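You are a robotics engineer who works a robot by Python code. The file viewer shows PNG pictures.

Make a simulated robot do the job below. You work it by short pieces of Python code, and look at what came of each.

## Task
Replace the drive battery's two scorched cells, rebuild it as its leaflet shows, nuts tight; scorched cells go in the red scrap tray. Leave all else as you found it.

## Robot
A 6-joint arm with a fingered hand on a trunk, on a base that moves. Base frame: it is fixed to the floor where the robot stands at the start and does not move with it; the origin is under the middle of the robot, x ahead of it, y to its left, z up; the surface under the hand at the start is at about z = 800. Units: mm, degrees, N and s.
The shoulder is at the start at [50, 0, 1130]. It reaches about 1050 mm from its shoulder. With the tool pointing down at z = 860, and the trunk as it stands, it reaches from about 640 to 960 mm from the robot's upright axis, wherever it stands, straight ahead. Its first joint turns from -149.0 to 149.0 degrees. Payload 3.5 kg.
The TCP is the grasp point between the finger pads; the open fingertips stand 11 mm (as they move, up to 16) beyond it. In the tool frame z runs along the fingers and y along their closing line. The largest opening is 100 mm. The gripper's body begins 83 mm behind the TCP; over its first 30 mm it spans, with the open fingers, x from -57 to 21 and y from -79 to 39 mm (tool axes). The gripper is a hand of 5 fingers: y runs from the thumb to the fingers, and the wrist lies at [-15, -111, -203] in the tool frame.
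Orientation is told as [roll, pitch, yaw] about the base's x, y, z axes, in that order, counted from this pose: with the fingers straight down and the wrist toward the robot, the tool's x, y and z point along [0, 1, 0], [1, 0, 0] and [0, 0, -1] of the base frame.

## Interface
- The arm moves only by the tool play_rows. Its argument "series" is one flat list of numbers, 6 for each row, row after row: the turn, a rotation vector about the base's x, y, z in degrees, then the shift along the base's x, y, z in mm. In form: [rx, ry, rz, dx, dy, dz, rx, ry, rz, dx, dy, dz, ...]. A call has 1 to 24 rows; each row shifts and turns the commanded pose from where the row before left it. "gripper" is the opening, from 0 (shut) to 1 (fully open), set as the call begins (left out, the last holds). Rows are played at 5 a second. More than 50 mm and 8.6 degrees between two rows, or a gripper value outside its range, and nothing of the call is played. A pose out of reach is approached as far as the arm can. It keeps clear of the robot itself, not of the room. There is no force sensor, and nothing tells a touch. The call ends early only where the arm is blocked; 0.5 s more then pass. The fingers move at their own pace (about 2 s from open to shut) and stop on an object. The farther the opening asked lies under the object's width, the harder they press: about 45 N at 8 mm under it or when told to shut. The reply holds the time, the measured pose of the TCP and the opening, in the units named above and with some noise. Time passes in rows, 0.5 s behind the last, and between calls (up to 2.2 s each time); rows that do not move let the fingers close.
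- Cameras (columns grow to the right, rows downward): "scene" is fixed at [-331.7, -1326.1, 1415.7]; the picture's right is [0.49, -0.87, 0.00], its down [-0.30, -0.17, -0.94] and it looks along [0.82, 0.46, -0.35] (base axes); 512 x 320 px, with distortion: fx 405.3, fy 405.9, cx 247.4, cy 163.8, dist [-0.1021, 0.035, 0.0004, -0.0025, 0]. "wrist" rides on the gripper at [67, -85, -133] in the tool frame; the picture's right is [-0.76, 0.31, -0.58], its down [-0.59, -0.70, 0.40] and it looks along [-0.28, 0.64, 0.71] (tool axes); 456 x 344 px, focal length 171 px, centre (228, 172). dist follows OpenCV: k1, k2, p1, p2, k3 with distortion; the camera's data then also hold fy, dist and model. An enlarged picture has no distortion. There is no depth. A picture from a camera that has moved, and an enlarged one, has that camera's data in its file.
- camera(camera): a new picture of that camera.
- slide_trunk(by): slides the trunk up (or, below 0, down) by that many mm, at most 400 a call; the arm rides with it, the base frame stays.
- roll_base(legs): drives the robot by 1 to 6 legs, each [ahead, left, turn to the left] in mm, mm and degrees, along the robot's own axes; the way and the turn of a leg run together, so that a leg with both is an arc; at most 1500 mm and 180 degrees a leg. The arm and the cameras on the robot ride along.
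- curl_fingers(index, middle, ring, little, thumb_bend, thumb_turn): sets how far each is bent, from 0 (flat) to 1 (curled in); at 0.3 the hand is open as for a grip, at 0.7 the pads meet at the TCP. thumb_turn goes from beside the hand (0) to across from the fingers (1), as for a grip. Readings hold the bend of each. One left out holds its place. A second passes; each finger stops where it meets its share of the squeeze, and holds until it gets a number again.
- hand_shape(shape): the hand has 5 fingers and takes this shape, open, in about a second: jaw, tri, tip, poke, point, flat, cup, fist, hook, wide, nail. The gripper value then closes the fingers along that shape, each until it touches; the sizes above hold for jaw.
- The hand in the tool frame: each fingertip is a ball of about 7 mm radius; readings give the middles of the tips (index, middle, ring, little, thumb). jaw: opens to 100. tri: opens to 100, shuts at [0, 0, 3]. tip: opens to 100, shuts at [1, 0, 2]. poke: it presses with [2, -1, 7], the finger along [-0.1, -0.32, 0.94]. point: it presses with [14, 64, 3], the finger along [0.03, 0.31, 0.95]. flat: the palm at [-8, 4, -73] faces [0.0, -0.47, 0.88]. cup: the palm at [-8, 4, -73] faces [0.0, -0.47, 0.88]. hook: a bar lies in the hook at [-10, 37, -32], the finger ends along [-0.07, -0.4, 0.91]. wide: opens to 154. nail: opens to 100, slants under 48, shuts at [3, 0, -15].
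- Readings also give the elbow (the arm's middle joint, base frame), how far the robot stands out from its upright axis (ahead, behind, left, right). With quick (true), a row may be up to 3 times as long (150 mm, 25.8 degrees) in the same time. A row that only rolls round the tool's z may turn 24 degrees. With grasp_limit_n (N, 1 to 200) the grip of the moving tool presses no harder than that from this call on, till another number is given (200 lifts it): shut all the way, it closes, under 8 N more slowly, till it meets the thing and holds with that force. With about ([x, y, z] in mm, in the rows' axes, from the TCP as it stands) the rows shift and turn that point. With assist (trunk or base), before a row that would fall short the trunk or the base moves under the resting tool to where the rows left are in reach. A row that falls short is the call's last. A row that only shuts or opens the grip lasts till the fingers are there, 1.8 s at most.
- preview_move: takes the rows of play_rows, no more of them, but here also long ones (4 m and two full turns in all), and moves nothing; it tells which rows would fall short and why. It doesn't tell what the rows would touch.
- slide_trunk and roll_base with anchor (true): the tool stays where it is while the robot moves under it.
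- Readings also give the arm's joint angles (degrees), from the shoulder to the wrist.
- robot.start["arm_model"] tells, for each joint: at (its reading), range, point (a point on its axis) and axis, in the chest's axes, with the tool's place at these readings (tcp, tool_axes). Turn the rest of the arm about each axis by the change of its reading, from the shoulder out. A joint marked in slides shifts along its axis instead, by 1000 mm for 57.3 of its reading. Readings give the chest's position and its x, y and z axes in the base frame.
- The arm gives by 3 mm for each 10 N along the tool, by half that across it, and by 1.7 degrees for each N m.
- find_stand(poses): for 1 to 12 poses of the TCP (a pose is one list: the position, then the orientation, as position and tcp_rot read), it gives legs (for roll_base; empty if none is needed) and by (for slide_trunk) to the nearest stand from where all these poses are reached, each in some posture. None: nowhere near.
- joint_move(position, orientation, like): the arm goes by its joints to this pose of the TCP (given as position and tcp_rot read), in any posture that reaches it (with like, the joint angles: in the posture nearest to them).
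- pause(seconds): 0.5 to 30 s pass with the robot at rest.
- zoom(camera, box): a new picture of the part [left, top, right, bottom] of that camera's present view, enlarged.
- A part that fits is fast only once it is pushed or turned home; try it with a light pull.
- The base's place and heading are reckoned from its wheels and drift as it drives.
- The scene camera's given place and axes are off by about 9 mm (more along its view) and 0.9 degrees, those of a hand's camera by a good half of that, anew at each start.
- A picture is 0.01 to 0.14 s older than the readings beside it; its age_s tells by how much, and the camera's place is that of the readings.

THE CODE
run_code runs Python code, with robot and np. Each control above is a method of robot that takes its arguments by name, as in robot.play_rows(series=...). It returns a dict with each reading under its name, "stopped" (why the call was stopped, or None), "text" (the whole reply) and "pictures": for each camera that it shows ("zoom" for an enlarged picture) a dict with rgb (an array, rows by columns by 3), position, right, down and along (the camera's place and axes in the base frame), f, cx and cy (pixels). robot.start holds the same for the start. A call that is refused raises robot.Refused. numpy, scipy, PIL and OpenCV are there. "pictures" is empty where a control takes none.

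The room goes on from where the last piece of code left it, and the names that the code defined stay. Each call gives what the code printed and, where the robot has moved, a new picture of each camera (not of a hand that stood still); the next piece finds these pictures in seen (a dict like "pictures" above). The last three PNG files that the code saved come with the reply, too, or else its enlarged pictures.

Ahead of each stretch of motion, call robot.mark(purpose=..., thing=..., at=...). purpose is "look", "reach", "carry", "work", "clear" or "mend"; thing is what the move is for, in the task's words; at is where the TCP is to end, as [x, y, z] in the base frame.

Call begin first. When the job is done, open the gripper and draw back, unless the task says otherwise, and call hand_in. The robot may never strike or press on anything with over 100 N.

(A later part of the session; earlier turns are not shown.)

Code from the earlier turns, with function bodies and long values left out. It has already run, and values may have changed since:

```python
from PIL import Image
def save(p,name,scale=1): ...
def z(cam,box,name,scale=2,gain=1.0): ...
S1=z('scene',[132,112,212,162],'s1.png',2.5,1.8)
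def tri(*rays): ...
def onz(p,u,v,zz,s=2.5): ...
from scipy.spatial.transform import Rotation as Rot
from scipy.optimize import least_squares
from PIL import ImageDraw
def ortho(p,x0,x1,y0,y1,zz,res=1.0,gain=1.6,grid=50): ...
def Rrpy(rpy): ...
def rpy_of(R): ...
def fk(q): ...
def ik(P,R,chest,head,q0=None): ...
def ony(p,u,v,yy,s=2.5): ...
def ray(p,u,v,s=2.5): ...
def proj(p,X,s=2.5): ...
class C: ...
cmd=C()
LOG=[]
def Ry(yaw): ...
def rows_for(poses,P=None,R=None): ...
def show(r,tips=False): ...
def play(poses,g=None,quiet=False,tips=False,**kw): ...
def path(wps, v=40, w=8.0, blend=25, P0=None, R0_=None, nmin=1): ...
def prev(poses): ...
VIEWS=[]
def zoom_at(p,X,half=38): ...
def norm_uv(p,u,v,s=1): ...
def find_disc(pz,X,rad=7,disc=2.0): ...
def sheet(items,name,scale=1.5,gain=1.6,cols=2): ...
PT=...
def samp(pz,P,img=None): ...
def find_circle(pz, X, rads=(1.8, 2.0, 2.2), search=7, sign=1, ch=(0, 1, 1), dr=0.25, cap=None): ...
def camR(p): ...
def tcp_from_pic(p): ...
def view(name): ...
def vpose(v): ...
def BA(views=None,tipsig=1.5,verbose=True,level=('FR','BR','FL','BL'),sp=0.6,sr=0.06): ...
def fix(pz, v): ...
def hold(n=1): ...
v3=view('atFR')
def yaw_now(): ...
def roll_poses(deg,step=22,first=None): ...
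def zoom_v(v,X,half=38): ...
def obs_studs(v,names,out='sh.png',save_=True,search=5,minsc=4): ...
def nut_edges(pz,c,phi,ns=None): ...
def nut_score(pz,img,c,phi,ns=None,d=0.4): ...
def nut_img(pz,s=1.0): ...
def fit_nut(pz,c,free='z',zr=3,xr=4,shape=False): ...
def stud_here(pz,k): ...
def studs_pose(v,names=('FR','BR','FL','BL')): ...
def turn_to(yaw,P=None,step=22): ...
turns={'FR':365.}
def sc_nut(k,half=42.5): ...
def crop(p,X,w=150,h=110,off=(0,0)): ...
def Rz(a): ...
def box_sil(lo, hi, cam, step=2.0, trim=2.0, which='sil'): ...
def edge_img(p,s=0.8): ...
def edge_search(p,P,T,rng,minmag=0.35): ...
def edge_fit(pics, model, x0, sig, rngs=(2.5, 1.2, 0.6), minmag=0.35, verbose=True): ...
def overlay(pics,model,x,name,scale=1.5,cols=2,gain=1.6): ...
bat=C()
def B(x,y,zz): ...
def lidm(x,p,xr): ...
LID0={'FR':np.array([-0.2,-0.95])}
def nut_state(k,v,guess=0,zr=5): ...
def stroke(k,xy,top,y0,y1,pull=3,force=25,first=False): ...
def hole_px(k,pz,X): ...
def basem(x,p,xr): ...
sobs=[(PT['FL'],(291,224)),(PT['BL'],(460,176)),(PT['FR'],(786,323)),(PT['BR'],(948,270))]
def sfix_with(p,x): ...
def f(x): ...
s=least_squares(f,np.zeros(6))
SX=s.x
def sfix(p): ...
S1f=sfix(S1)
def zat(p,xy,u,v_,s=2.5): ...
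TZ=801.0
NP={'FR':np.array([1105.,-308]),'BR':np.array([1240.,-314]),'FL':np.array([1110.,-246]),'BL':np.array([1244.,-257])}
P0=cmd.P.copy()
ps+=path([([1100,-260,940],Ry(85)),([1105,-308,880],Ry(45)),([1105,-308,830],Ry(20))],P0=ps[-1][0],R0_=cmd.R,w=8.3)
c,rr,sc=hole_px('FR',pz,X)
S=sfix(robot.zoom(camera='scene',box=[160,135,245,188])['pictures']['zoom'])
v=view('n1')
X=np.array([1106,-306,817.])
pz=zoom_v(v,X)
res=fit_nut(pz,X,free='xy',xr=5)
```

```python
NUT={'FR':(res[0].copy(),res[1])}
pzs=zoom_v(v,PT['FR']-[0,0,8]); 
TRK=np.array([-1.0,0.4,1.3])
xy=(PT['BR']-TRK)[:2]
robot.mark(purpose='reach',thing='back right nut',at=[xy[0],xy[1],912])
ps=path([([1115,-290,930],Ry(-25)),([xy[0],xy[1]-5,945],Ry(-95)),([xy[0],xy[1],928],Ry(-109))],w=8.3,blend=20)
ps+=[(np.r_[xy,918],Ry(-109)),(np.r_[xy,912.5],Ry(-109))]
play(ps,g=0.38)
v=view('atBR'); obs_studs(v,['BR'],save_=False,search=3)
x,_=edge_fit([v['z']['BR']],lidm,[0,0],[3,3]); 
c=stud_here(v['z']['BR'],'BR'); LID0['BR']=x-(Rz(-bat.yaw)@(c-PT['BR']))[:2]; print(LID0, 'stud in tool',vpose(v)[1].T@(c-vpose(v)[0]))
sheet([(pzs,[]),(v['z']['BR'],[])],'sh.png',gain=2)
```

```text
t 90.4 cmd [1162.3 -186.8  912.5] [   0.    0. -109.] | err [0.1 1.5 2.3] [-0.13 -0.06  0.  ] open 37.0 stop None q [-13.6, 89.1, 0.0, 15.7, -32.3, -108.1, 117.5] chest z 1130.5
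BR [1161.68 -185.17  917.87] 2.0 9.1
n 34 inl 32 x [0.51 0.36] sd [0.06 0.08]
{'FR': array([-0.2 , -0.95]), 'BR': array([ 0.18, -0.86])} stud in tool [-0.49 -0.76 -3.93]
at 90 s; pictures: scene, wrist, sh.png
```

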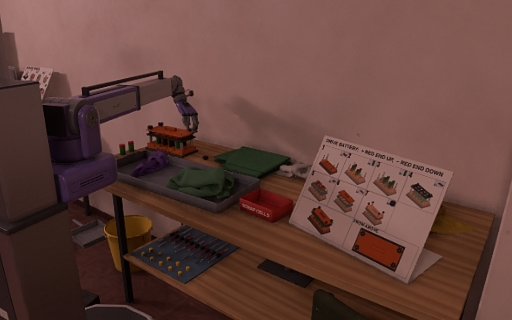

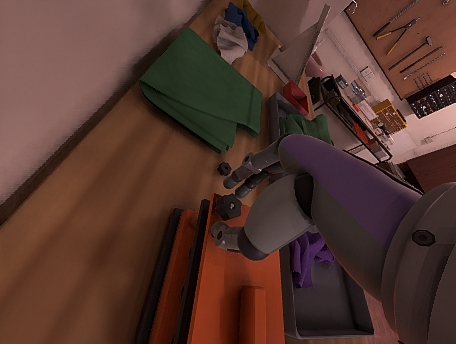

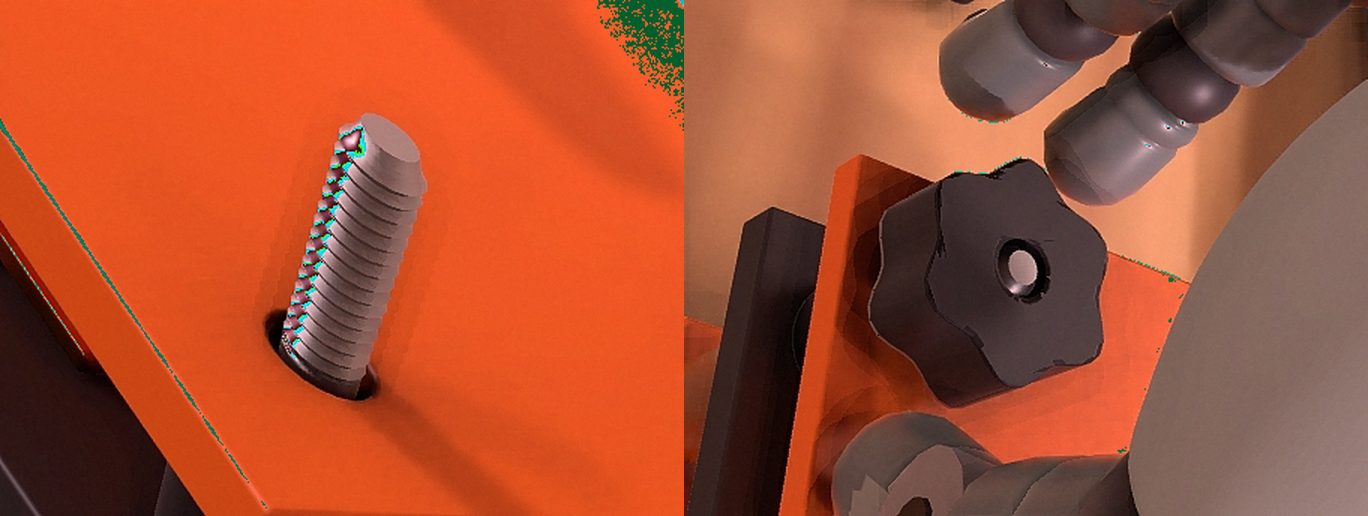

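```python
def sheet(items,name,scale=1.5,gain=1.6,cols=2):
    ims=[]
    for pz,pts in items:
        im=Image.fromarray(np.clip(np.asarray(pz['rgb']).astype(float)*gain,0,255).astype('uint8')); im=im.resize((int(im.width*scale),int(im.height*scale)),Image.LANCZOS); d=ImageDraw.Draw(im)
        for u,v in pts:
            x=(u+.5)*scale-.5; y=(v+.5)*scale-.5; d.line([(x-3,y),(x+3,y)],fill=(0,255,255)); d.line([(x,y-3),(x,y+3)],fill=(0,255,255))
        ims.append(im)
    w=max(i.width for i in ims); h=max(i.height for i in ims); cols=min(cols,len(ims)); rows=-(-len(ims)//cols)
    S=Image.new('RGB',(w*cols,h*rows))
    for i,im in enumerate(ims): S.paste(im,((i%cols)*w,(i//cols)*h))
    S.save(name)
def stroke(k,xy,top,y0,y1,pull=3,force=25,first=False,slow=False):
    P=np.r_[xy,top-5.3]
    if not first: play(hold(1)+turn_to(y0,P,step=23.5),g=0.36,quiet=True)
    ps=hold(1)
    if slow:
        sg=np.sign(y1-y0); ps+=[(cmd.P.copy(),Rz(sg*8)@cmd.R),(cmd.P.copy(),Rz(sg*22)@cmd.R)]
        Rk=cmd.R; cmd.R=ps[-1][1]; ps+=turn_to(y1,None,step=23.5); cmd.R=Rk
    else: ps+=turn_to(y1,None,step=23.5)
    for i in range(1,int(np.ceil(pull/3))+1): ps.append((cmd.P+[0,0,min(pull,3*i)],ps[-1][1]))
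    play(ps,g=0,grasp_limit_n=force,quiet=True)
    turns[k]=turns.get(k,0)+(y1-y0)
    r=cmd.r; print('  tips',[r['fingertips'][i][:2] for i in(0,1,4)],'err',(np.array(r['position'])-cmd.P).round(1),'yaw',r['tcp_rot'][2])
def unscrew(k,xy,y0,y1,n,items,start=0):
    for i in range(start,n):
        last=(i==n-1); top=917.7+turns.get(k,0)/360
        stroke(k,xy,top,y0,y1,pull=5 if last else 0,force=200 if i==0 else (14 if last else 18),first=(i==0),slow=(i==0))
        v=view(k+'s'); v['load']=1; ex=turns[k]/360
        pz,rise,phi=nut_state(k,v,ex-1,zr=7 if last else 3); items.append((pz,[]))
        if not last and abs(rise-ex)>0.9: print('unexpected'); break
    return v
items=[]
v=unscrew('BR',xy,-109,125,7,items)
sheet([items[0],items[-1]],'sh.png')
sheet([(crop(sfix(sc_nut('BR')),PT['BR'],120,100),[])],'s.png',scale=3.5,gain=2.2)
```

```text
tips [[8.5, 13.9], [-10.7, 12.4], [2.1, -15.7]] err [0.7 0.1 3.5] yaw 125.1
BR off [0.75 0.47] rise 1.03 expected 0.65 phi 13.7 score 0.7
  tips [[9.3, 12.4], [-10.2, 14.9], [2.3, -14.5]] err [-1.8 -0.7  1.2] yaw 125.0
BR off [0.66 0.31] rise 0.9 expected 1.3 phi 0.4 score 0.58
  tips [[8.6, 14.0], [-8.8, 16.6], [1.1, -17.5]] err [-2.8  0.2  2.4] yaw 124.7
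BR off [-0.47  0.53] rise 2.44 expected 1.95 phi 32.0 score 0.62
  tips [[9.0, 13.3], [-10.1, 14.2], [1.5, -16.7]] err [-1.6  0.7  1.9] yaw 125.0
BR off [0.13 1.09] rise 2.86 expected 2.6 phi 20.1 score 0.6
  tips [[8.9, 14.9], [-9.0, 13.5], [1.6, -17.3]] err [-1.4  1.6  0.9] yaw 125.2
BR off [0.   0.84] rise 2.74 expected 3.25 phi 49.1 score 0.69
  tips [[8.3, 12.6], [-9.3, 14.2], [0.6, -18.6]] err [-2.3  0.3  1.8] yaw 125.0
BR off [-0.53  0.32] rise 4.15 expected 3.9 phi 34.2 score 0.57
  tips [[9.5, 13.9], [-10.3, 14.9], [-0.4, -18.4]] err [-2.2  0.5  1.2] yaw 125.1
BR off [-0.38  0.37] rise 8.11 expected 4.55 phi 18.7 score 0.7
at 141 s; pictures: scene, wrist, sh.png, s.png
```

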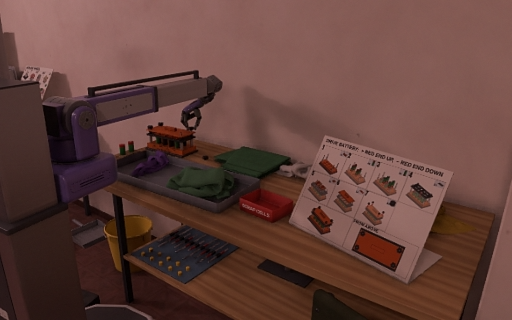

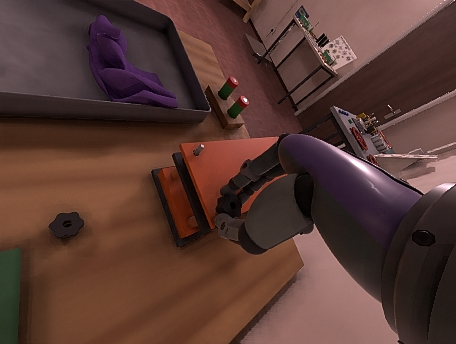

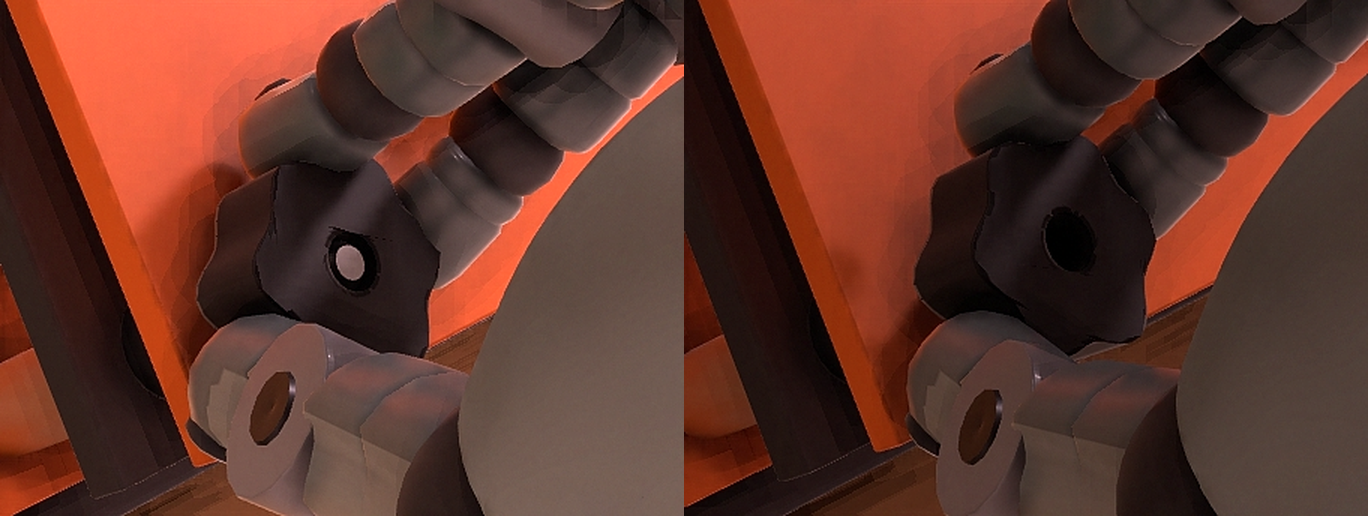

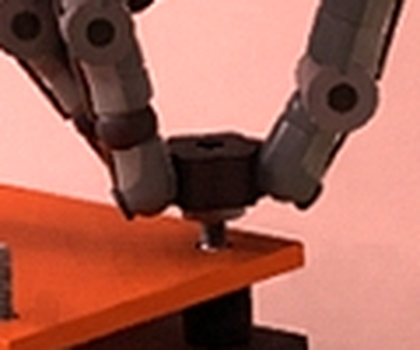

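```python
def park_nut(k,rise,yaw,via,v):
    top_rel=917.7+rise-(cmd.P[2]+1.2); print('top over TCP',round(top_rel,1))
    X=NP[k]; zc=817-top_rel-1.5-0.6
    robot.mark(purpose='carry',thing=NAMES[k],at=[X[0],X[1],zc])
    P0=cmd.P.copy(); up=16.5-rise
    ps=[(P0+[0,0,4],cmd.R),(P0+[0,0,up+2],cmd.R),(P0+[0,0,up+12],cmd.R)]
    ps+=path(via+[([X[0],X[1],875],Ry(yaw+8)),([X[0],X[1],zc+16],Ry(yaw))],P0=ps[-1][0],R0_=cmd.R,w=8.3)
    play(ps,tips=True)
    v=view(k+'carry'); pz=zoom_v(v,cmd.P); res=fit_nut(pz,vpose(v)[0]+[0,0,top_rel],free='xy',xr=3); print('in hand',res[0]-vpose(v)[0],res[1:3])
    if res[2]<0.5: sheet([(pz,[])],'sh.png'); raise RuntimeError('check')
    play([(np.array([X[0],X[1],zc+d]),cmd.R) for d in (9,3.5,1.2,0)],quiet=True)
    robot.mark(purpose='clear',thing=NAMES[k],at=[X[0],X[1],zc+28])
    play(hold(1)+[(cmd.P+[0,0,8],cmd.R),(cmd.P+[0,0,28],cmd.R)],g=0.38)
    v=view('n'+k); Xn=np.r_[X,817.]
    pz2=zoom_v(v,Xn); res=fit_nut(pz2,Xn,free='xy',xr=5); print('stands',res[:3]); NUT[k]=(res[0].copy(),res[1])
    sheet([(pz,[]),(pz2,[tuple(x) for x in proj(pz2,nut_edges(pz2,res[0],res[1])[0][::3],1)])],'sh.png',scale=1.2)
    return v
NAMES={'FR':'front right nut','BR':'back right nut','FL':'front left nut','BL':'back left nut'}
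v=park_nut('BR',8.1,40,[([1195,-260,938],Ry(85))],v)
```

```text
top over TCP 3.3
t 144.7 cmd [1240.  -314.   827.6] [ 0.  0. 40.] | err [-1.   1.9  2.8] [0.15 0.13 0.4 ] open 19.9 stop None q [11.3, 82.5, 0.0, 14.5, 32.5, -61.9, -62.0] chest z 1129.1
  tips [[7.8, 13.1, 2.8], [-9.3, 14.5, 3.1], [-23.6, -19.1, -55.4], [-31.7, -17.1, -63.2], [-0.8, -17.7, 1.5]] bend [0.65, 0.64, 1.0, 1.0, 0.61, 1.0]
in hand [ 1.16 -1.62  3.3 ] (np.float64(54.440392217941046), np.float64(0.9761463466810154))
t 148.1 cmd [1240.  -314.   839.6] [ 0.  0. 40.] | err [-0.7  1.7  1.9] [0.15 0.13 0.4 ] open 39.5 stop None q [11.3, 83.4, 0.0, 14.5, 32.2, -62.7, -61.5] chest z 1129.1
stands (array([1239.4 , -313.46,  817.  ]), np.float64(55.533614926984626), np.float64(1.1139927017232192))
at 148 s; pictures: scene, wrist, sh.png
```

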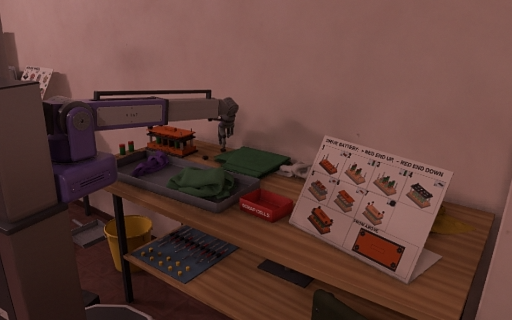

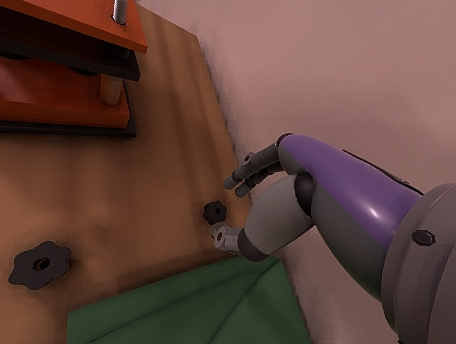

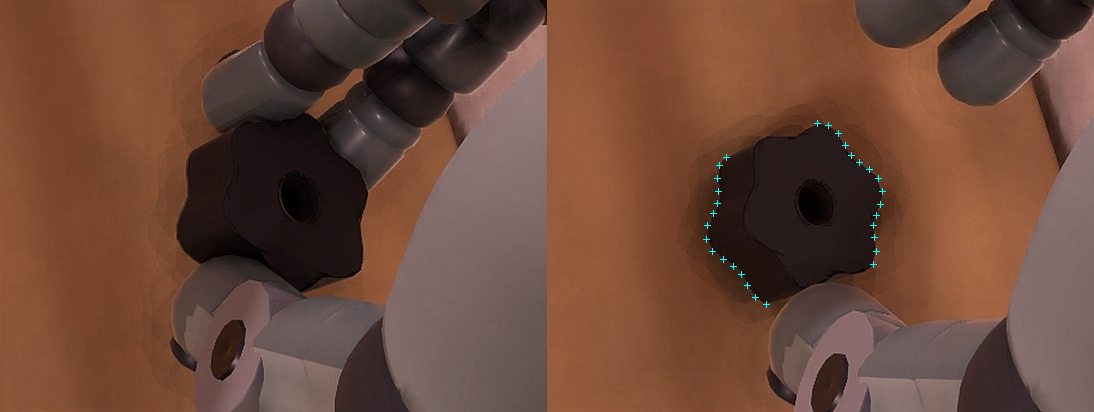

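```python
xy=(PT['BL']-TRK)[:2]
robot.mark(purpose='reach',thing='back left nut',at=[xy[0],xy[1],912])
ps=path([([1228,-300,945],Ry(20)),([1190,-100,955],Ry(-35)),([xy[0],xy[1]-3,950],Ry(-72)),([xy[0],xy[1],928],Ry(-79))],w=8.3,blend=20)
ps+=[(np.r_[xy,918],Ry(-79)),(np.r_[xy,912.5],Ry(-79))]
play(ps,g=0.38)
v=view('atBL'); obs_studs(v,['BL'],save_=False,search=4)
x,_=edge_fit([v['z']['BL']],lidm,[0,0],[3,3]); 
c=stud_here(v['z']['BL'],'BL'); print('stud in tool',vpose(v)[1].T@(c-vpose(v)[0]))
obs_studs(v,['FR','BR','FL'],save_=False,search=4)
CALV=[w for w in VIEWS if w['obs']]
BA(CALV,verbose=1)
rows=[[0,0,92,0,0,0],[0,0,92,0,0,0]]
print(robot.preview_move(series=[float(x) for x in np.ravel(rows)])['text'][:200])
sheet([(v['z']['BL'],[])],'sh.png')
```

```text
t 152.1 cmd [1174.9   14.7  912.5] [  0.   0. -79.] | err [-0.1  0.7  2.4] [-0.14  0.18  0.2 ] open 39.5 stop None q [-28.7, 89.1, 0.0, 17.3, -35.6, -99.8, 104.7] chest z 1129.2
BL [1173.1    13.26  917.8 ] 2.0 6.5
n 28 inl 28 x [-0.36 -0.67] sd [0.06 0.09]
stud in tool [-1.66  1.61 -3.84]
FR [1091.49 -181.72  917.77] 2.0 0.5
BR [1160.78 -182.07  917.87] 1.6 6.0
FL [1101.08   17.8   917.77] 2.0 5.5
cost 21.7 mount [ 3.17 -4.99 -3.45  0.56 -0.04 -0.38] sd [0.65 0.48 1.06 0.15 0.12 0.12]
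  FR [1089.13 -182.07  917.84] [0.28 0.26 1.02]
  BR [1160.94 -186.15  917.94] [0.29 0.28 1.02]
  FL [1100.58   17.5   918.05] [0.61 0.7  1.03]
  BL [1172.8    13.68  918.16] [0.63 0.7  1.04]
  lFR [1074.78 -196.05  901.08] [0.35 0.36 1.36]
every row is in reach
fingertips at the last pose, as now bent (base frame): [[1159.0, 37.0, 910.0], [1176.0, 43.0, 910.0], [1201.0, 6.0, 955.0], [1210.0, 9.0, 963.0], [1181.0, -10.0, 912.0]]
at 152 s; pictures: scene, wrist, sh.png
```

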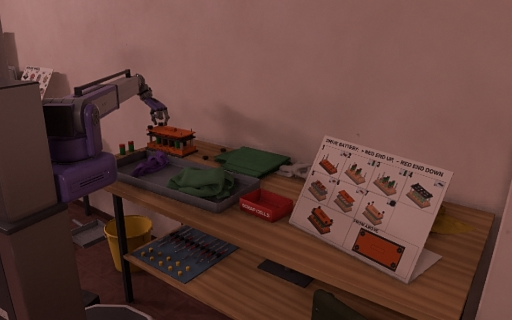

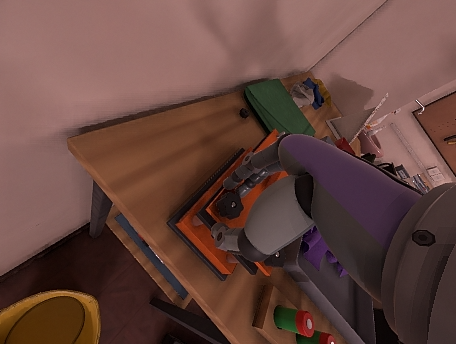

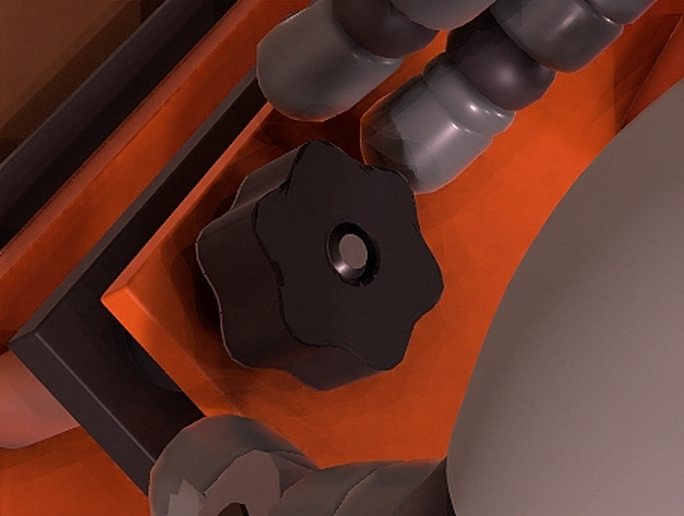

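```python
v['obs'].pop('BR',None)
BA(CALV,verbose=1)
def setbat():
    Q=np.array([PT[k] for k in('FR','BR','FL','BL')]); M=np.array([[-36,-100],[36,-100],[-36,100],[36,100.]])
    c=Q.mean(0); D=(Q-c)[:,:2]; a=np.degrees(np.arctan2((M[:,0]*D[:,1]-M[:,1]*D[:,0]).sum(),(M*D).sum())); bat.c=c; bat.yaw=a; print('battery',c,a,(D-M@Rz(a)[:2,:2].T).round(2).tolist())
setbat()
def lidm(x,p,xr):
    cam=Rz(-bat.yaw)@(p['position']-np.r_[bat.c[:2],0])
    P,T=box_sil([-50,-115,896.3],[50,115,901.8],cam)
    return (P+[x[0],x[1],0])@Rz(bat.yaw).T+np.r_[bat.c[:2],0],T@Rz(bat.yaw).T
def lid0(k,v):
    p=fix(v['z'][k],v); p.pop('_e',None); x,_=edge_fit([p],lidm,[0,0],[3,3],verbose=False); c=stud_here(p,k); LID0[k]=x-(Rz(-bat.yaw)@(c-PT[k]))[:2]; print(k,LID0[k])
lid0('BL',v); lid0('FR',v3)
xy=(PT['BL']-TRK)[:2]; print(xy)
robot.mark(purpose='work',thing='back left nut',at=[xy[0],xy[1],912.5])
play([(np.r_[xy,912.5],cmd.R)],quiet=True)
items=[]
v=unscrew('BL',xy,-79,106,9,items)
sheet([items[0],items[-1]],'sh.png',scale=1.2)
sheet([(crop(sfix(sc_nut('BL')),PT['BL'],120,100),[])],'s.png',scale=3.5,gain=2.2)
```

```text
cost 9.6 mount [ 3.89 -4.08 -4.24  0.15 -0.08 -0.26] sd [0.66 0.5  1.07 0.16 0.13 0.12]
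  FR [1089.25 -181.8   917.94] [0.27 0.27 1.03]
  BR [1161.15 -186.28  918.06] [0.29 0.28 1.03]
  FL [1101.46   18.4   917.95] [0.61 0.64 1.03]
  BL [1173.28   14.01  918.06] [0.61 0.61 1.04]
  lFR [1074.74 -195.71  901.19] [0.34 0.37 1.37]
battery [1131.28  -83.92  918.  ] -3.4839307766241094 [[-0.03, -0.26], [0.01, -0.36], [0.03, 0.31], [-0.01, 0.3]]
BL [-0.08  0.36]
FR [0.41 0.13]
[1174.28   13.61]
  tips [[10.1, 13.5], [-11.2, 15.9], [2.6, -13.7]] err [-1.7 -2.   2.5] yaw 106.0
BL off [-0.92 -0.63] rise 1.91 expected 0.51 phi 13.7 score 0.34
unexpected
at 157 s; pictures: scene, wrist, sh.png, s.png
```

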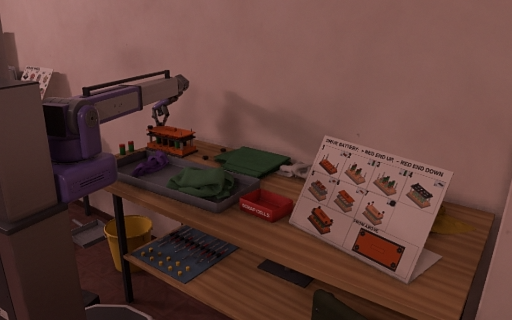

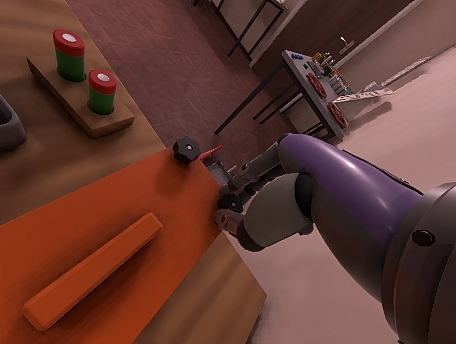

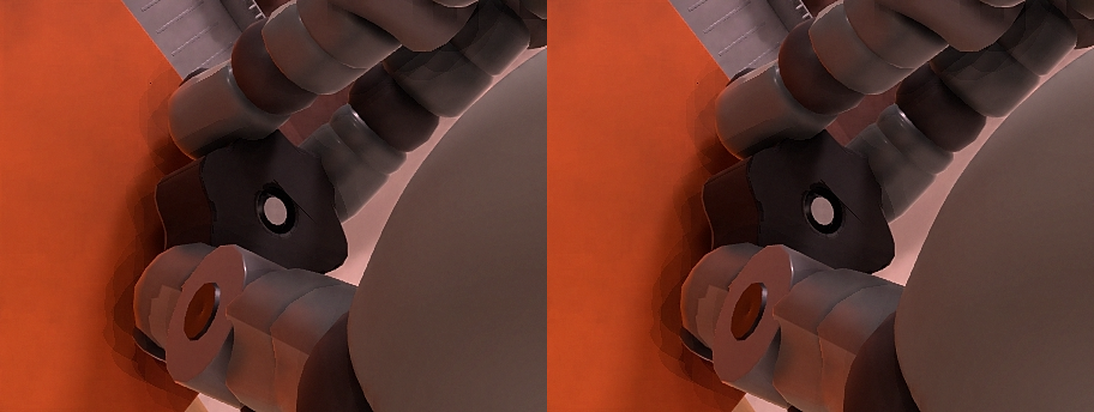

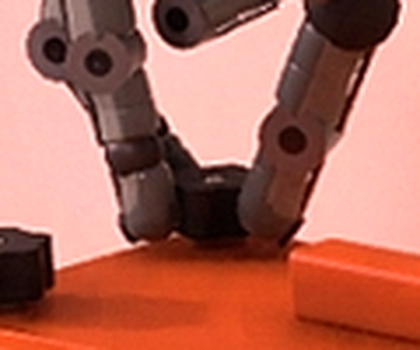

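```python
obs_studs(v,['BL','FL'],save_=False,search=4); vH=v
WH=zoom_v(v,B(0,0,910),half=95)
BA([w for w in VIEWS if w['obs']],verbose=1); setbat()
xy=(PT['BL']-TRK)[:2]; print(xy)
def unscrew(k,xy,y0,y1,n,items,start=0):
    for i in range(start,n):
        last=(i==n-1); top=917.8+turns.get(k,0)/360
        stroke(k,xy,top,y0,y1,pull=5 if last else 0,force=200 if i==0 else (14 if last else 18),first=(i==0),slow=(i==0))
        v=view(k+'s'); v['load']=1; ex=turns[k]/360
        pz,rise,phi=nut_state(k,v,ex-1,zr=7 if last else 3); items.append((pz,[]))
    return v
items=[]
v=unscrew('BL',xy,-79,106,9,items,start=1)
sheet([items[3],items[-1]],'sh.png',scale=1.2)
sheet([(crop(sfix(sc_nut('BL')),PT['BL'],120,100),[])],'s.png',scale=3.5,gain=2.2)
```

```text
BL [1173.98   13.76  918.06] 2.05 10.5
FL [1101.41   18.1   917.95] 2.05 13.3
cost 11.2 mount [ 3.84 -3.86 -3.96  0.15 -0.06 -0.26] sd [0.52 0.42 1.04 0.13 0.12 0.1 ]
  FR [1089.31 -181.89  918.01] [0.25 0.25 1.02]
  BR [1161.08 -186.36  918.13] [0.26 0.26 1.02]
  FL [1101.52   17.99  918.02] [0.43 0.46 1.02]
  BL [1173.46   13.67  918.13] [0.42 0.46 1.03]
  lFR [1074.82 -195.78  901.28] [0.33 0.35 1.37]
battery [1131.34  -84.15  918.07] -3.5157138568514967 [[0.03, -0.14], [-0.06, -0.2], [-0.03, 0.12], [0.05, 0.22]]
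[1174.46   13.27]
  tips [[9.1, 14.1], [-9.6, 14.1], [2.1, -18.4]] err [-1.7  1.1  2.9] yaw 105.6
BL off [ 1.4  -0.66] rise 0.55 expected 1.03 phi 17.0 score 0.42
  tips [[8.7, 13.6], [-7.5, 15.2], [3.3, -17.3]] err [-2.8  0.6  2.4] yaw 105.7
BL off [-0.93  0.83] rise 2.83 expected 1.54 phi 8.7 score 0.57
  tips [[8.8, 14.6], [-8.7, 15.2], [2.0, -15.9]] err [-0.7 -1.   2.6] yaw 106.0
BL off [ 1.56 -0.4 ] rise 0.61 expected 2.06 phi 59.1 score 0.25
  tips [[9.6, 14.0], [-8.8, 16.2], [2.4, -17.0]] err [-3.2  0.2  2. ] yaw 105.9
BL off [-0.65 -0.56] rise 3.62 expected 2.57 phi 43.0 score 0.53
  tips [[8.1, 14.2], [-9.7, 16.1], [3.0, -16.4]] err [-0.9 -0.5  1.5] yaw 106.0
BL off [ 1.13 -0.74] rise 2.96 expected 3.08 phi 39.8 score 0.53
  tips [[9.2, 12.3], [-7.9, 13.9], [3.5, -17.3]] err [-2.5  0.4  1.2] yaw 105.9
BL off [-0.26 -1.  ] rise 3.82 expected 3.6 phi 6.8 score 0.52
  tips [[9.2, 15.3], [-7.7, 14.6], [1.7, -18.1]] err [0.  0.2 0.5] yaw 105.8
BL off [-0.64 -1.1 ] rise 4.51 expected 4.11 phi 58.4 score 0.6
  tips [[8.8, 13.8], [-9.2, 16.2], [1.2, -17.1]] err [-1.4  1.6  1.4] yaw 105.9
BL off [-0.35  1.12] rise 10.53 expected 4.62 phi 55.2 score 0.73
at 212 s; pictures: scene, wrist, sh.png, s.png
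```

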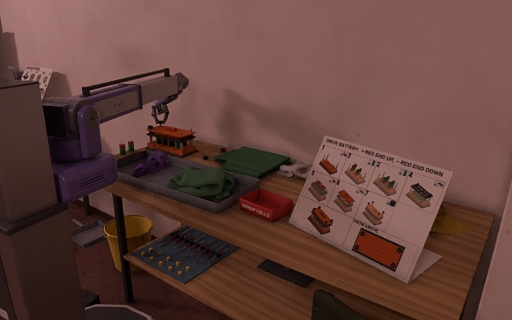

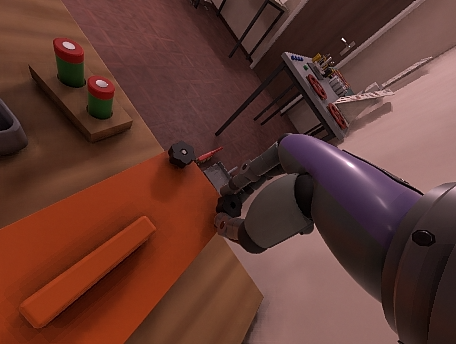

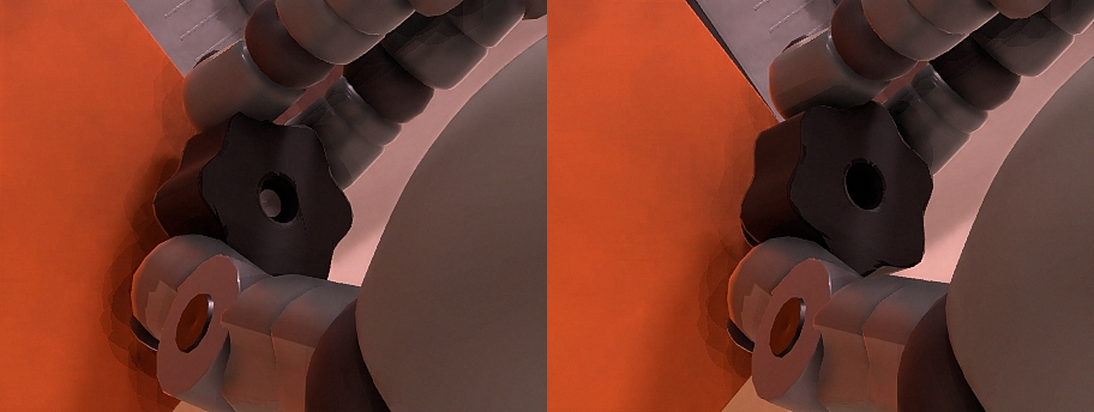

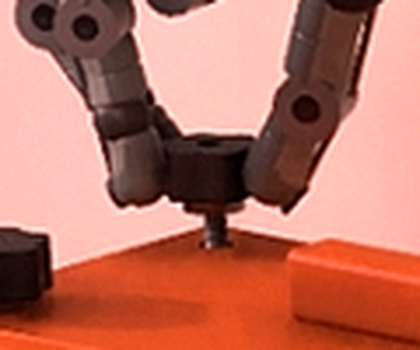

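```python
v=park_nut('BL',9.2,40,[([1212,-140,948],Ry(80)),([1243,-248,932],Ry(58))],v)
```

```text
top over TCP 4.1
t 215.5 cmd [1244.  -257.   826.8] [ 0.  0. 40.] | err [-1.7  2.8  2.2] [ 0.08  0.06 -0.2 ] open 19.1 stop None q [6.6, 82.3, 0.0, 14.2, 30.8, -58.8, -57.1] chest z 1129.2
  tips [[8.9, 14.9, 4.0], [-9.2, 17.4, 3.2], [-23.1, -20.1, -55.1], [-32.1, -16.6, -62.9], [-0.4, -16.8, 2.5]] bend [0.63, 0.62, 1.0, 1.0, 0.63, 1.0]
in hand [ 1.44 -0.83  4.09] (np.float64(52.09792950143469), np.float64(0.9018080725605371))
t 218.8 cmd [1244.  -257.   838.8] [ 0.  0. 40.] | err [-0.4  1.   1.6] [0. 0. 0.] open 38.3 stop None q [6.8, 83.2, 0.0, 14.1, 30.5, -59.7, -56.8] chest z 1129.2
stands (array([1244.18, -256.78,  817.  ]), np.float64(53.4356131948179), np.float64(1.0737578859557195))
at 219 s; pictures: scene, wrist, sh.png
```

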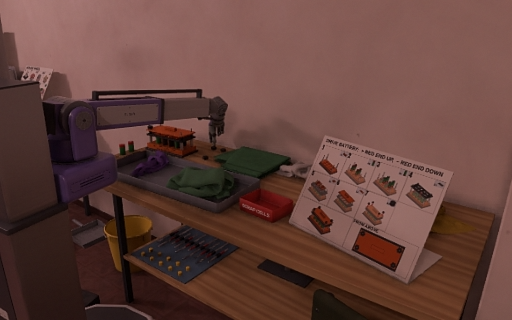

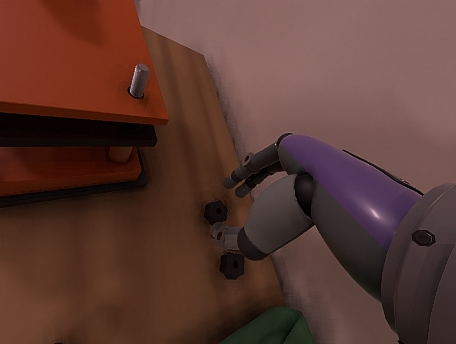

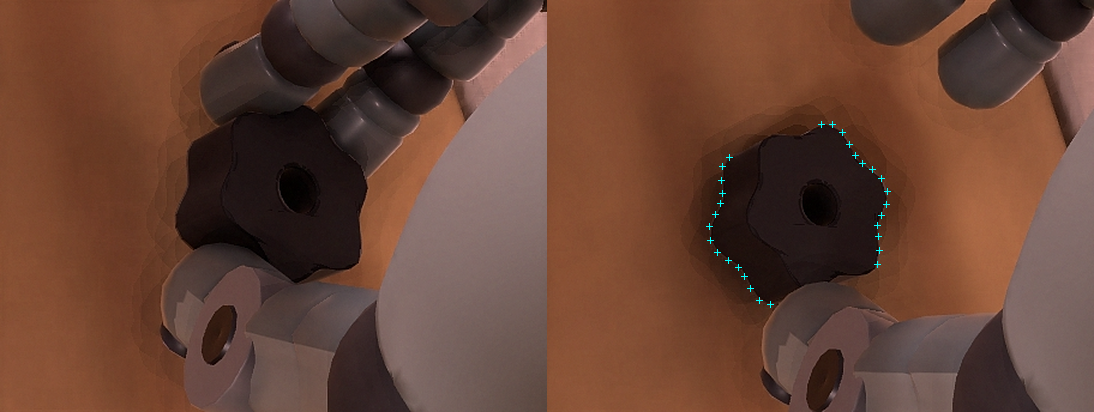

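```python
obs_studs(v,['BR'],save_=False,search=3)
xy=(PT['FL']-TRK)[:2]
robot.mark(purpose='reach',thing='front left nut',at=[xy[0],xy[1],912])
ps=path([([1240,-255,945],Ry(20)),([1150,-90,960],Ry(-40)),([xy[0]+2,xy[1]-3,950],Ry(-86)),([xy[0],xy[1],928],Ry(-94))],w=8.3,blend=20)
ps+=[(np.r_[xy,918],Ry(-94)),(np.r_[xy,912.5],Ry(-94))]
play(ps,g=0.38)
v=view('atFL'); obs_studs(v,['FL','BL'],save_=False,search=3)
c=stud_here(v['z']['FL'],'FL'); print('stud in tool',vpose(v)[1].T@(c-vpose(v)[0]))
lid0('FL',v)
rows=[[0,0,118,0,0,0],[0,0,118,0,0,0]]
print(robot.preview_move(series=[float(x) for x in np.ravel(rows)])['text'][:30])
sheet([(v['z']['FL'],[]),(v['z']['BL'],[])],'sh.png',scale=1.0)
```

```text
BR [1161.88 -185.96  918.13] 1.95 7.4
t 223.3 cmd [1102.5   17.6  912.5] [  0.   0. -94.] | err [0.3 2.  3.4] [-0.11 -0.09  0.1 ] open 38.3 stop None q [-30.9, 89.2, 0.0, 15.4, -31.6, -109.3, 119.5] chest z 1130.5
FL [1101.42   16.89  918.02] 2.0 6.2
BL [1172.21   16.82  918.13] 1.65 7.1
stud in tool [-0.38  1.97 -3.21]
FL [0.69 0.13]
every row is in reach
fingerti
at 223 s; pictures: scene, wrist, sh.png
```

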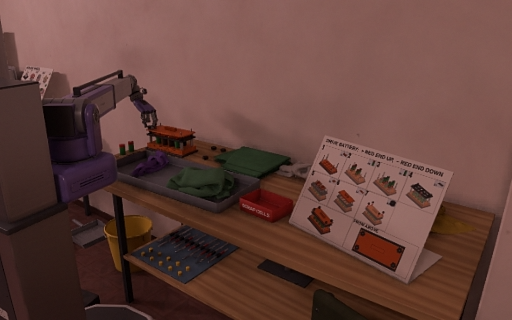

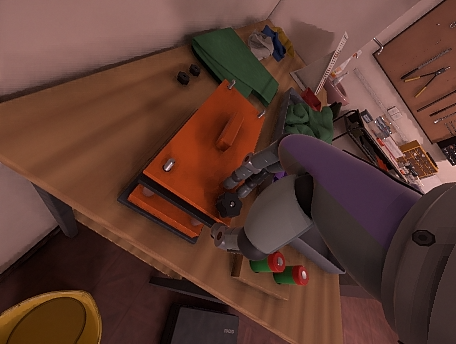

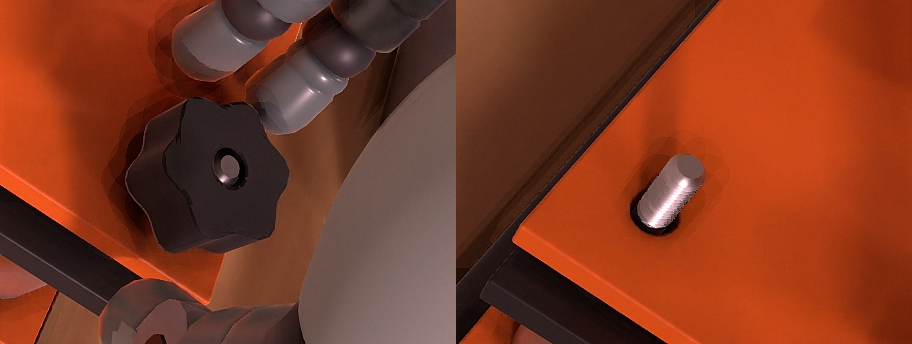

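```python
v['obs'].pop('BL',None); VIEWS[-2]['obs'].pop('BR',None)
robot.mark(purpose='work',thing='front left nut',at=[xy[0],xy[1],912.5])
items=[]
v=unscrew('FL',xy-[0,0.3],-94,141,7,items)
sheet([items[2],items[-1]],'sh.png',scale=1.2)
sheet([(crop(sfix(sc_nut('FL')),PT['FL'],120,100),[])],'s.png',scale=3.5,gain=2.2)
```

```text
tips [[9.6, 12.9], [-10.1, 13.9], [8.8, -13.6]] err [-2.5 -1.   2.8] yaw 140.8
FL off [-1.03 -0.32] rise 0.79 expected 0.65 phi 10.8 score 0.35
  tips [[8.8, 12.5], [-8.5, 15.5], [1.2, -16.7]] err [-3.  -0.1  1.9] yaw 141.0
FL off [-0.54 -0.51] rise 1.19 expected 1.31 phi 50.1 score 0.5
  tips [[8.3, 16.4], [-9.2, 14.9], [0.9, -16.9]] err [-0.5  0.1  3.1] yaw 141.0
FL off [-0.52  0.83] rise 1.16 expected 1.96 phi 32.2 score 0.69
  tips [[10.2, 13.2], [-10.3, 13.9], [1.3, -18.0]] err [-1.1  0.1  2.8] yaw 140.8
FL off [0.37 0.21] rise 2.46 expected 2.61 phi 22.8 score 0.64
  tips [[9.0, 13.6], [-8.3, 15.8], [2.1, -16.4]] err [-1.7 -0.4  2.3] yaw 141.1
FL off [-0.36 -0.22] rise 4.57 expected 3.26 phi 18.1 score 0.52
  tips [[9.7, 13.6], [-8.9, 16.6], [1.8, -16.7]] err [-1.9 -0.5  1.8] yaw 141.0
FL off [-0.81 -1.09] rise 4.96 expected 3.92 phi 48.8 score 0.61
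  tips [[8.8, 13.4], [-10.1, 16.0], [-0.6, -16.5]] err [-0.8  0.5  1.4] yaw 141.3
FL off [-0.25  1.  ] rise 8.82 expected 4.57 phi 38.9 score 0.63
at 274 s; pictures: scene, wrist, sh.png, s.png
```

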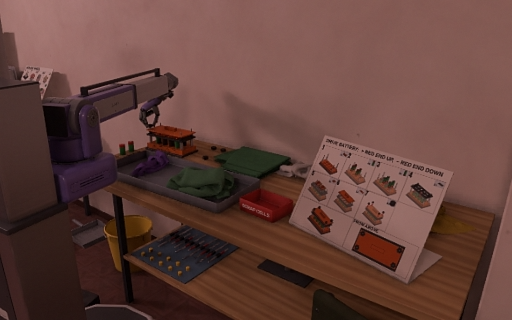

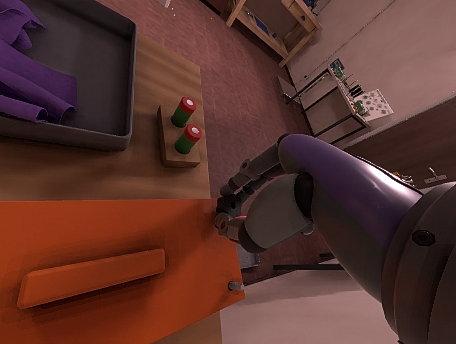

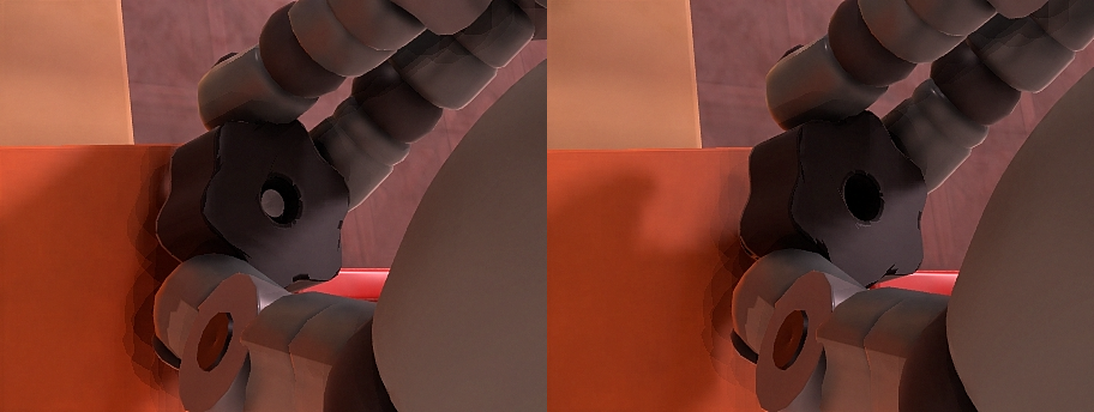

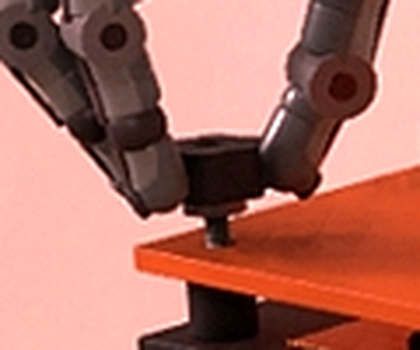

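```python
vH2=v; WH2=zoom_v(v,B(0,0,910),half=95); WC2=zoom_v(v,[948,28,860],half=45)
v=park_nut('FL',8.8,-2,[([1108,-140,952],Ry(65)),([1110,-244,942],Ry(15))],v)
```

```text
top over TCP 3.9
t 276.2 cmd [1110. -246.  827.] [ 0.  0. -2.] | err [ -3.8 204.3 120. ] [  0.11   0.36 113.6 ] open 19.3 stop None q [-9.1, 91.7, 0.0, 13.7, 36.5, -99.1, -99.0] chest z 1130.4
  tips [[9.4, 14.2, 4.0], [-10.4, 15.8, 2.9], [-23.8, -18.8, -55.5], [-32.7, -16.5, -62.0], [-0.8, -17.0, 3.4]] bend [0.65, 0.63, 1.0, 1.0, 0.62, 1.0]
in hand [ 2.27 -1.07  3.88] (np.float64(41.82253086419753), np.float64(4.1187097305701887e-16))
Traceback (most recent call last):
  File "code46", line 3, in <module>
    v=park_nut('FL',8.8,-2,[([1108,-140,952],Ry(65)),([1110,-244,942],Ry(15))],v)
  File "code39", line 11, in park_nut
    if res[2]<0.5: sheet([(pz,[])],'sh.png'); raise RuntimeError('check')
                                              ^^^^^^^^^^^^^^^^^^^^^^^^^^^
RuntimeError: check
at 276 s; pictures: scene, wrist, sh.png
```

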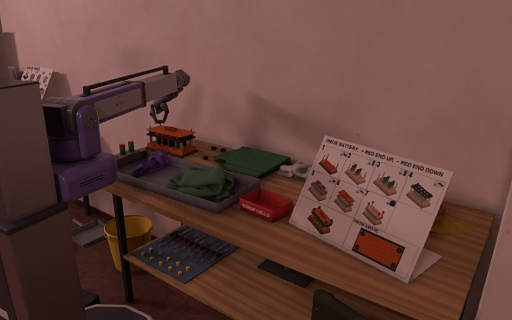

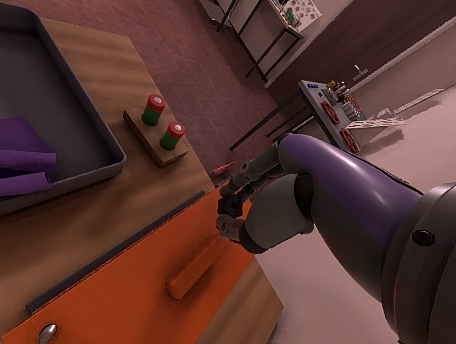

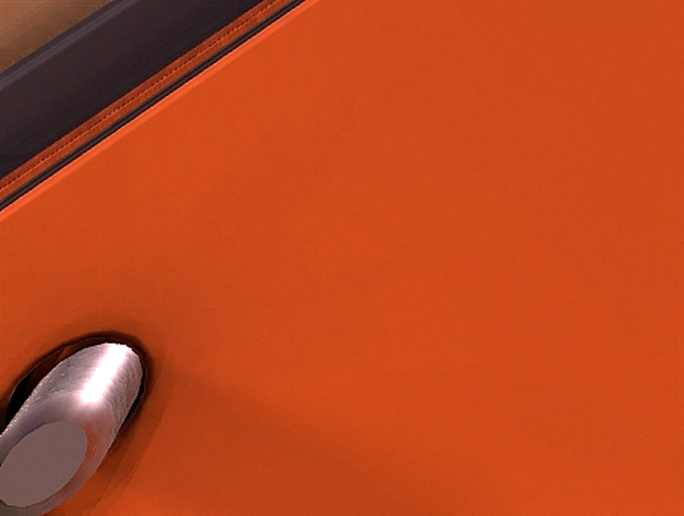

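```python
print(cmd.r['text']); print([k for k in cmd.r])
print(LOG[-2][2]['text'][:300])
```

```text
time_s: 276.2
position: [1106.2, -41.7, 947.0]
tcp_rot: [0.3, 0.1, 111.6]
opening: 19.3
shape: tri
bend: [0.65, 0.63, 1.0, 1.0, 0.62, 1.0]
fingertips: [[9.4, 14.2, 4.0], [-10.4, 15.8, 2.9], [-23.8, -18.8, -55.5], [-32.7, -16.5, -62.0], [-0.8, -17.0, 3.4]]
joint angles: [-9.1, 91.7, 0.0, 13.7, 36.5, -99.1, -99.0]
elbow: [1062.0, -152.9, 1146.6]
out of reach, approached as far as the arm can: row 8 (row 8: the arm would meet the robot's body; short by 16.0 mm and 8.0 degrees)
joints allow a turn about the tool's z of: [210.0, -30.0]
trunk travel left (down, up): [-625.0, 85.0]
robot x, y, heading: [396.3, -254.4, -0.1]
stands out: [810.0, 347.0, 318.0, 318.0]
chest position: [402.1, -251.8, 1130.4]
chest axes: [[1.0, -0.0011, -0.0011], [0.0011, 1.0, -0.001], [0.0011, 0.001, 1.0]]
['stopped', 'text', 'time_s', 'position', 'tcp_rot', 'opening', 'shape', 'bend', 'fingertips', 'joint angles', 'elbow', 'out of reach, approached as far as the arm can', "joints allow a turn about the tool's z of", 'trunk travel left (down, up)', 'robot x, y, heading', 'stands out', 'chest position', 'chest axes', 'pictures']
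time_s: 274.3
position: [1101.7, 17.8, 922.8]
tcp_rot: [0.2, 0.3, 141.3]
opening: 18.9
shape: tri
bend: [0.65, 0.63, 1.0, 1.0, 0.62, 1.0]
fingertips: [[8.8, 13.4, 3.2], [-10.1, 16.0, 4.0], [-23.8, -18.8, -55.5], [-32.7, -16.5, -62.0], [-0.6, -16.5, 1.6]]
joint angles: [-16.0, 89.8, 0.0, 17.0, 31.3,
at 276 s; pictures: none, as the robot has not moved
```

```python
import re,ast
def pv(rows): return robot.preview_move(series=[float(x) for x in np.ravel(rows)])
def tips_at(r):
    return np.array(ast.literal_eval(re.search(r'base frame\): (\[\[.*?\]\])',r['text']).group(1)))
def true_cmd(n=10):
    acc=[]
    for k in range(n):
        s=(k+0.5)/n-0.5; acc.append(tips_at(pv([[0,0,0,s,s,s]]))-s)
    Q=np.mean(acc,0); M=np.array(cmd.r['fingertips'])
    R=Rot.align_vectors(Q-Q.mean(0),M-M.mean(0))[0].as_matrix(); P=Q.mean(0)-R@M.mean(0)
    return P,R,np.abs(Q-(M@R.T+P)).max()
for i in range(3):
    P,R,e=true_cmd(); print(P,rpy_of(R),e)
print(tcp_from_pic(seen['wrist'])[0] if 'wrist' in seen else '', tcp_from_pic(VIEWS[-1]['pic'])[0],rpy_of(tcp_from_pic(VIEWS[-1]['pic'])[1]))
```

```text
[1104.52  -42.82  947.56] [ -0.67  -0.19 111.74] 0.7723017100720426
[1104.52  -42.82  947.56] [ -0.67  -0.19 111.74] 0.7723017100720426
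[1104.52  -42.82  947.56] [ -0.67  -0.19 111.74] 0.7723017100720426
[1104.49  -42.47  947.6 ] [1104.49  -42.47  947.6 ] [  0.23   0.09 111.66]
at 276 s; pictures: scene, wrist
```

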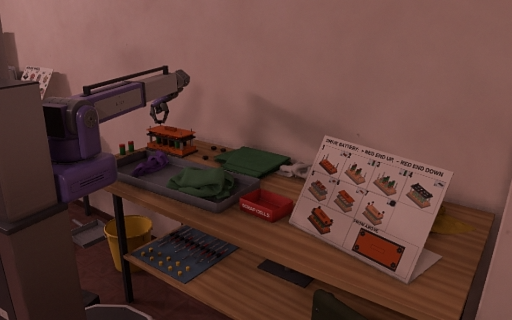

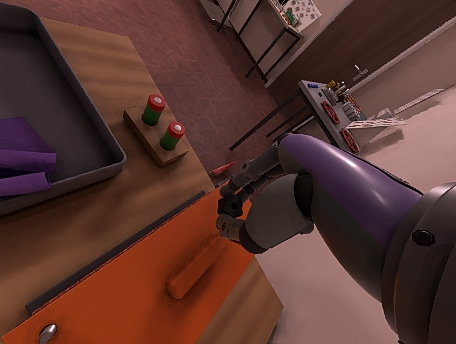

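```python
Pk,Rk=LOG[-2][0],LOG[-2][1]; up=16.5-8.8; X=NP['FL']
ps=[(Pk+[0,0,4],Rk),(Pk+[0,0,up+2],Rk),(Pk+[0,0,up+12],Rk)]
ps+=path([([1108,-140,952],Ry(65)),([1110,-244,942],Ry(15)),([X[0],X[1],875],Ry(6)),([X[0],X[1],827],Ry(-2))],P0=ps[-1][0],R0_=Rk,w=8.3)
for p,r_ in ps[5:9]: print(p,rpy_of(r_))
def true_pos(n=10):
    acc=[]
    for k in range(n):
        s=(k+0.5)/n-0.5; a=tips_at(pv([[0,0,0,s,s,s]]))-s; b=tips_at(pv([[0,0,-90,s,s,s],[0,0,-90,0,0,0]]))-s; acc.append((a+b).mean(0)/2)
    return np.mean(acc,0)
print(true_pos())
cmd.P=ps[6][0].copy(); cmd.R=ps[6][1].copy()
for name,pp in {'roll':turn_to(60,None,step=23),'path':path([([1108,-140,952],Ry(65))]),'low':path([([1106,-70,940],Ry(65))]),'left':path([([1106,-42,947],Ry(80))])}.items():
    print(name,pv(rows_for(pp))['text'].split('fingertips')[0][:300])
```

```text
[1103.94  -23.54  943.94] [  0.     0.   121.27]
[1104.51  -39.87  945.07] [  0.     0.   113.38]
[1105.08  -56.2   946.2 ] [  0.     0.   105.49]
[1105.65  -72.53  947.33] [ 0.   0.  97.6]
[1104.51  -42.77  969.12]
roll would fall short: row 1, 2, 3 (row 1: the arm would meet the robot's body; short by 0.0 mm and 21.0 degrees; another posture of the arm reaches the last pose; with assist the robot looks for a place from which the rows are in reach)

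path would fall short: row 1, 2, 3, 4, 5, 6, 7, 8 (row 1: the arm would meet the robot's body; short by 7.0 mm and 3.0 degrees; another posture of the arm reaches the last pose; with assist the robot looks for a place from which the rows are in reach)

low would fall short: row 1, 2, 3, 4, 5, 6, 7, 8 (row 1: the arm would meet the robot's body; short by 2.0 mm and 3.0 degrees; another posture of the arm reaches the last pose; with assist the robot looks for a place from which the rows are in reach)

left would fall short: row 1, 2, 3, 4, 5, 6 (row 1: the arm would meet the robot's body; short by 0.0 mm and 3.0 degrees; another posture of the arm reaches the last pose; with assist the robot looks for a place from which the rows are in reach)
at 276 s; pictures: scene, wrist
```

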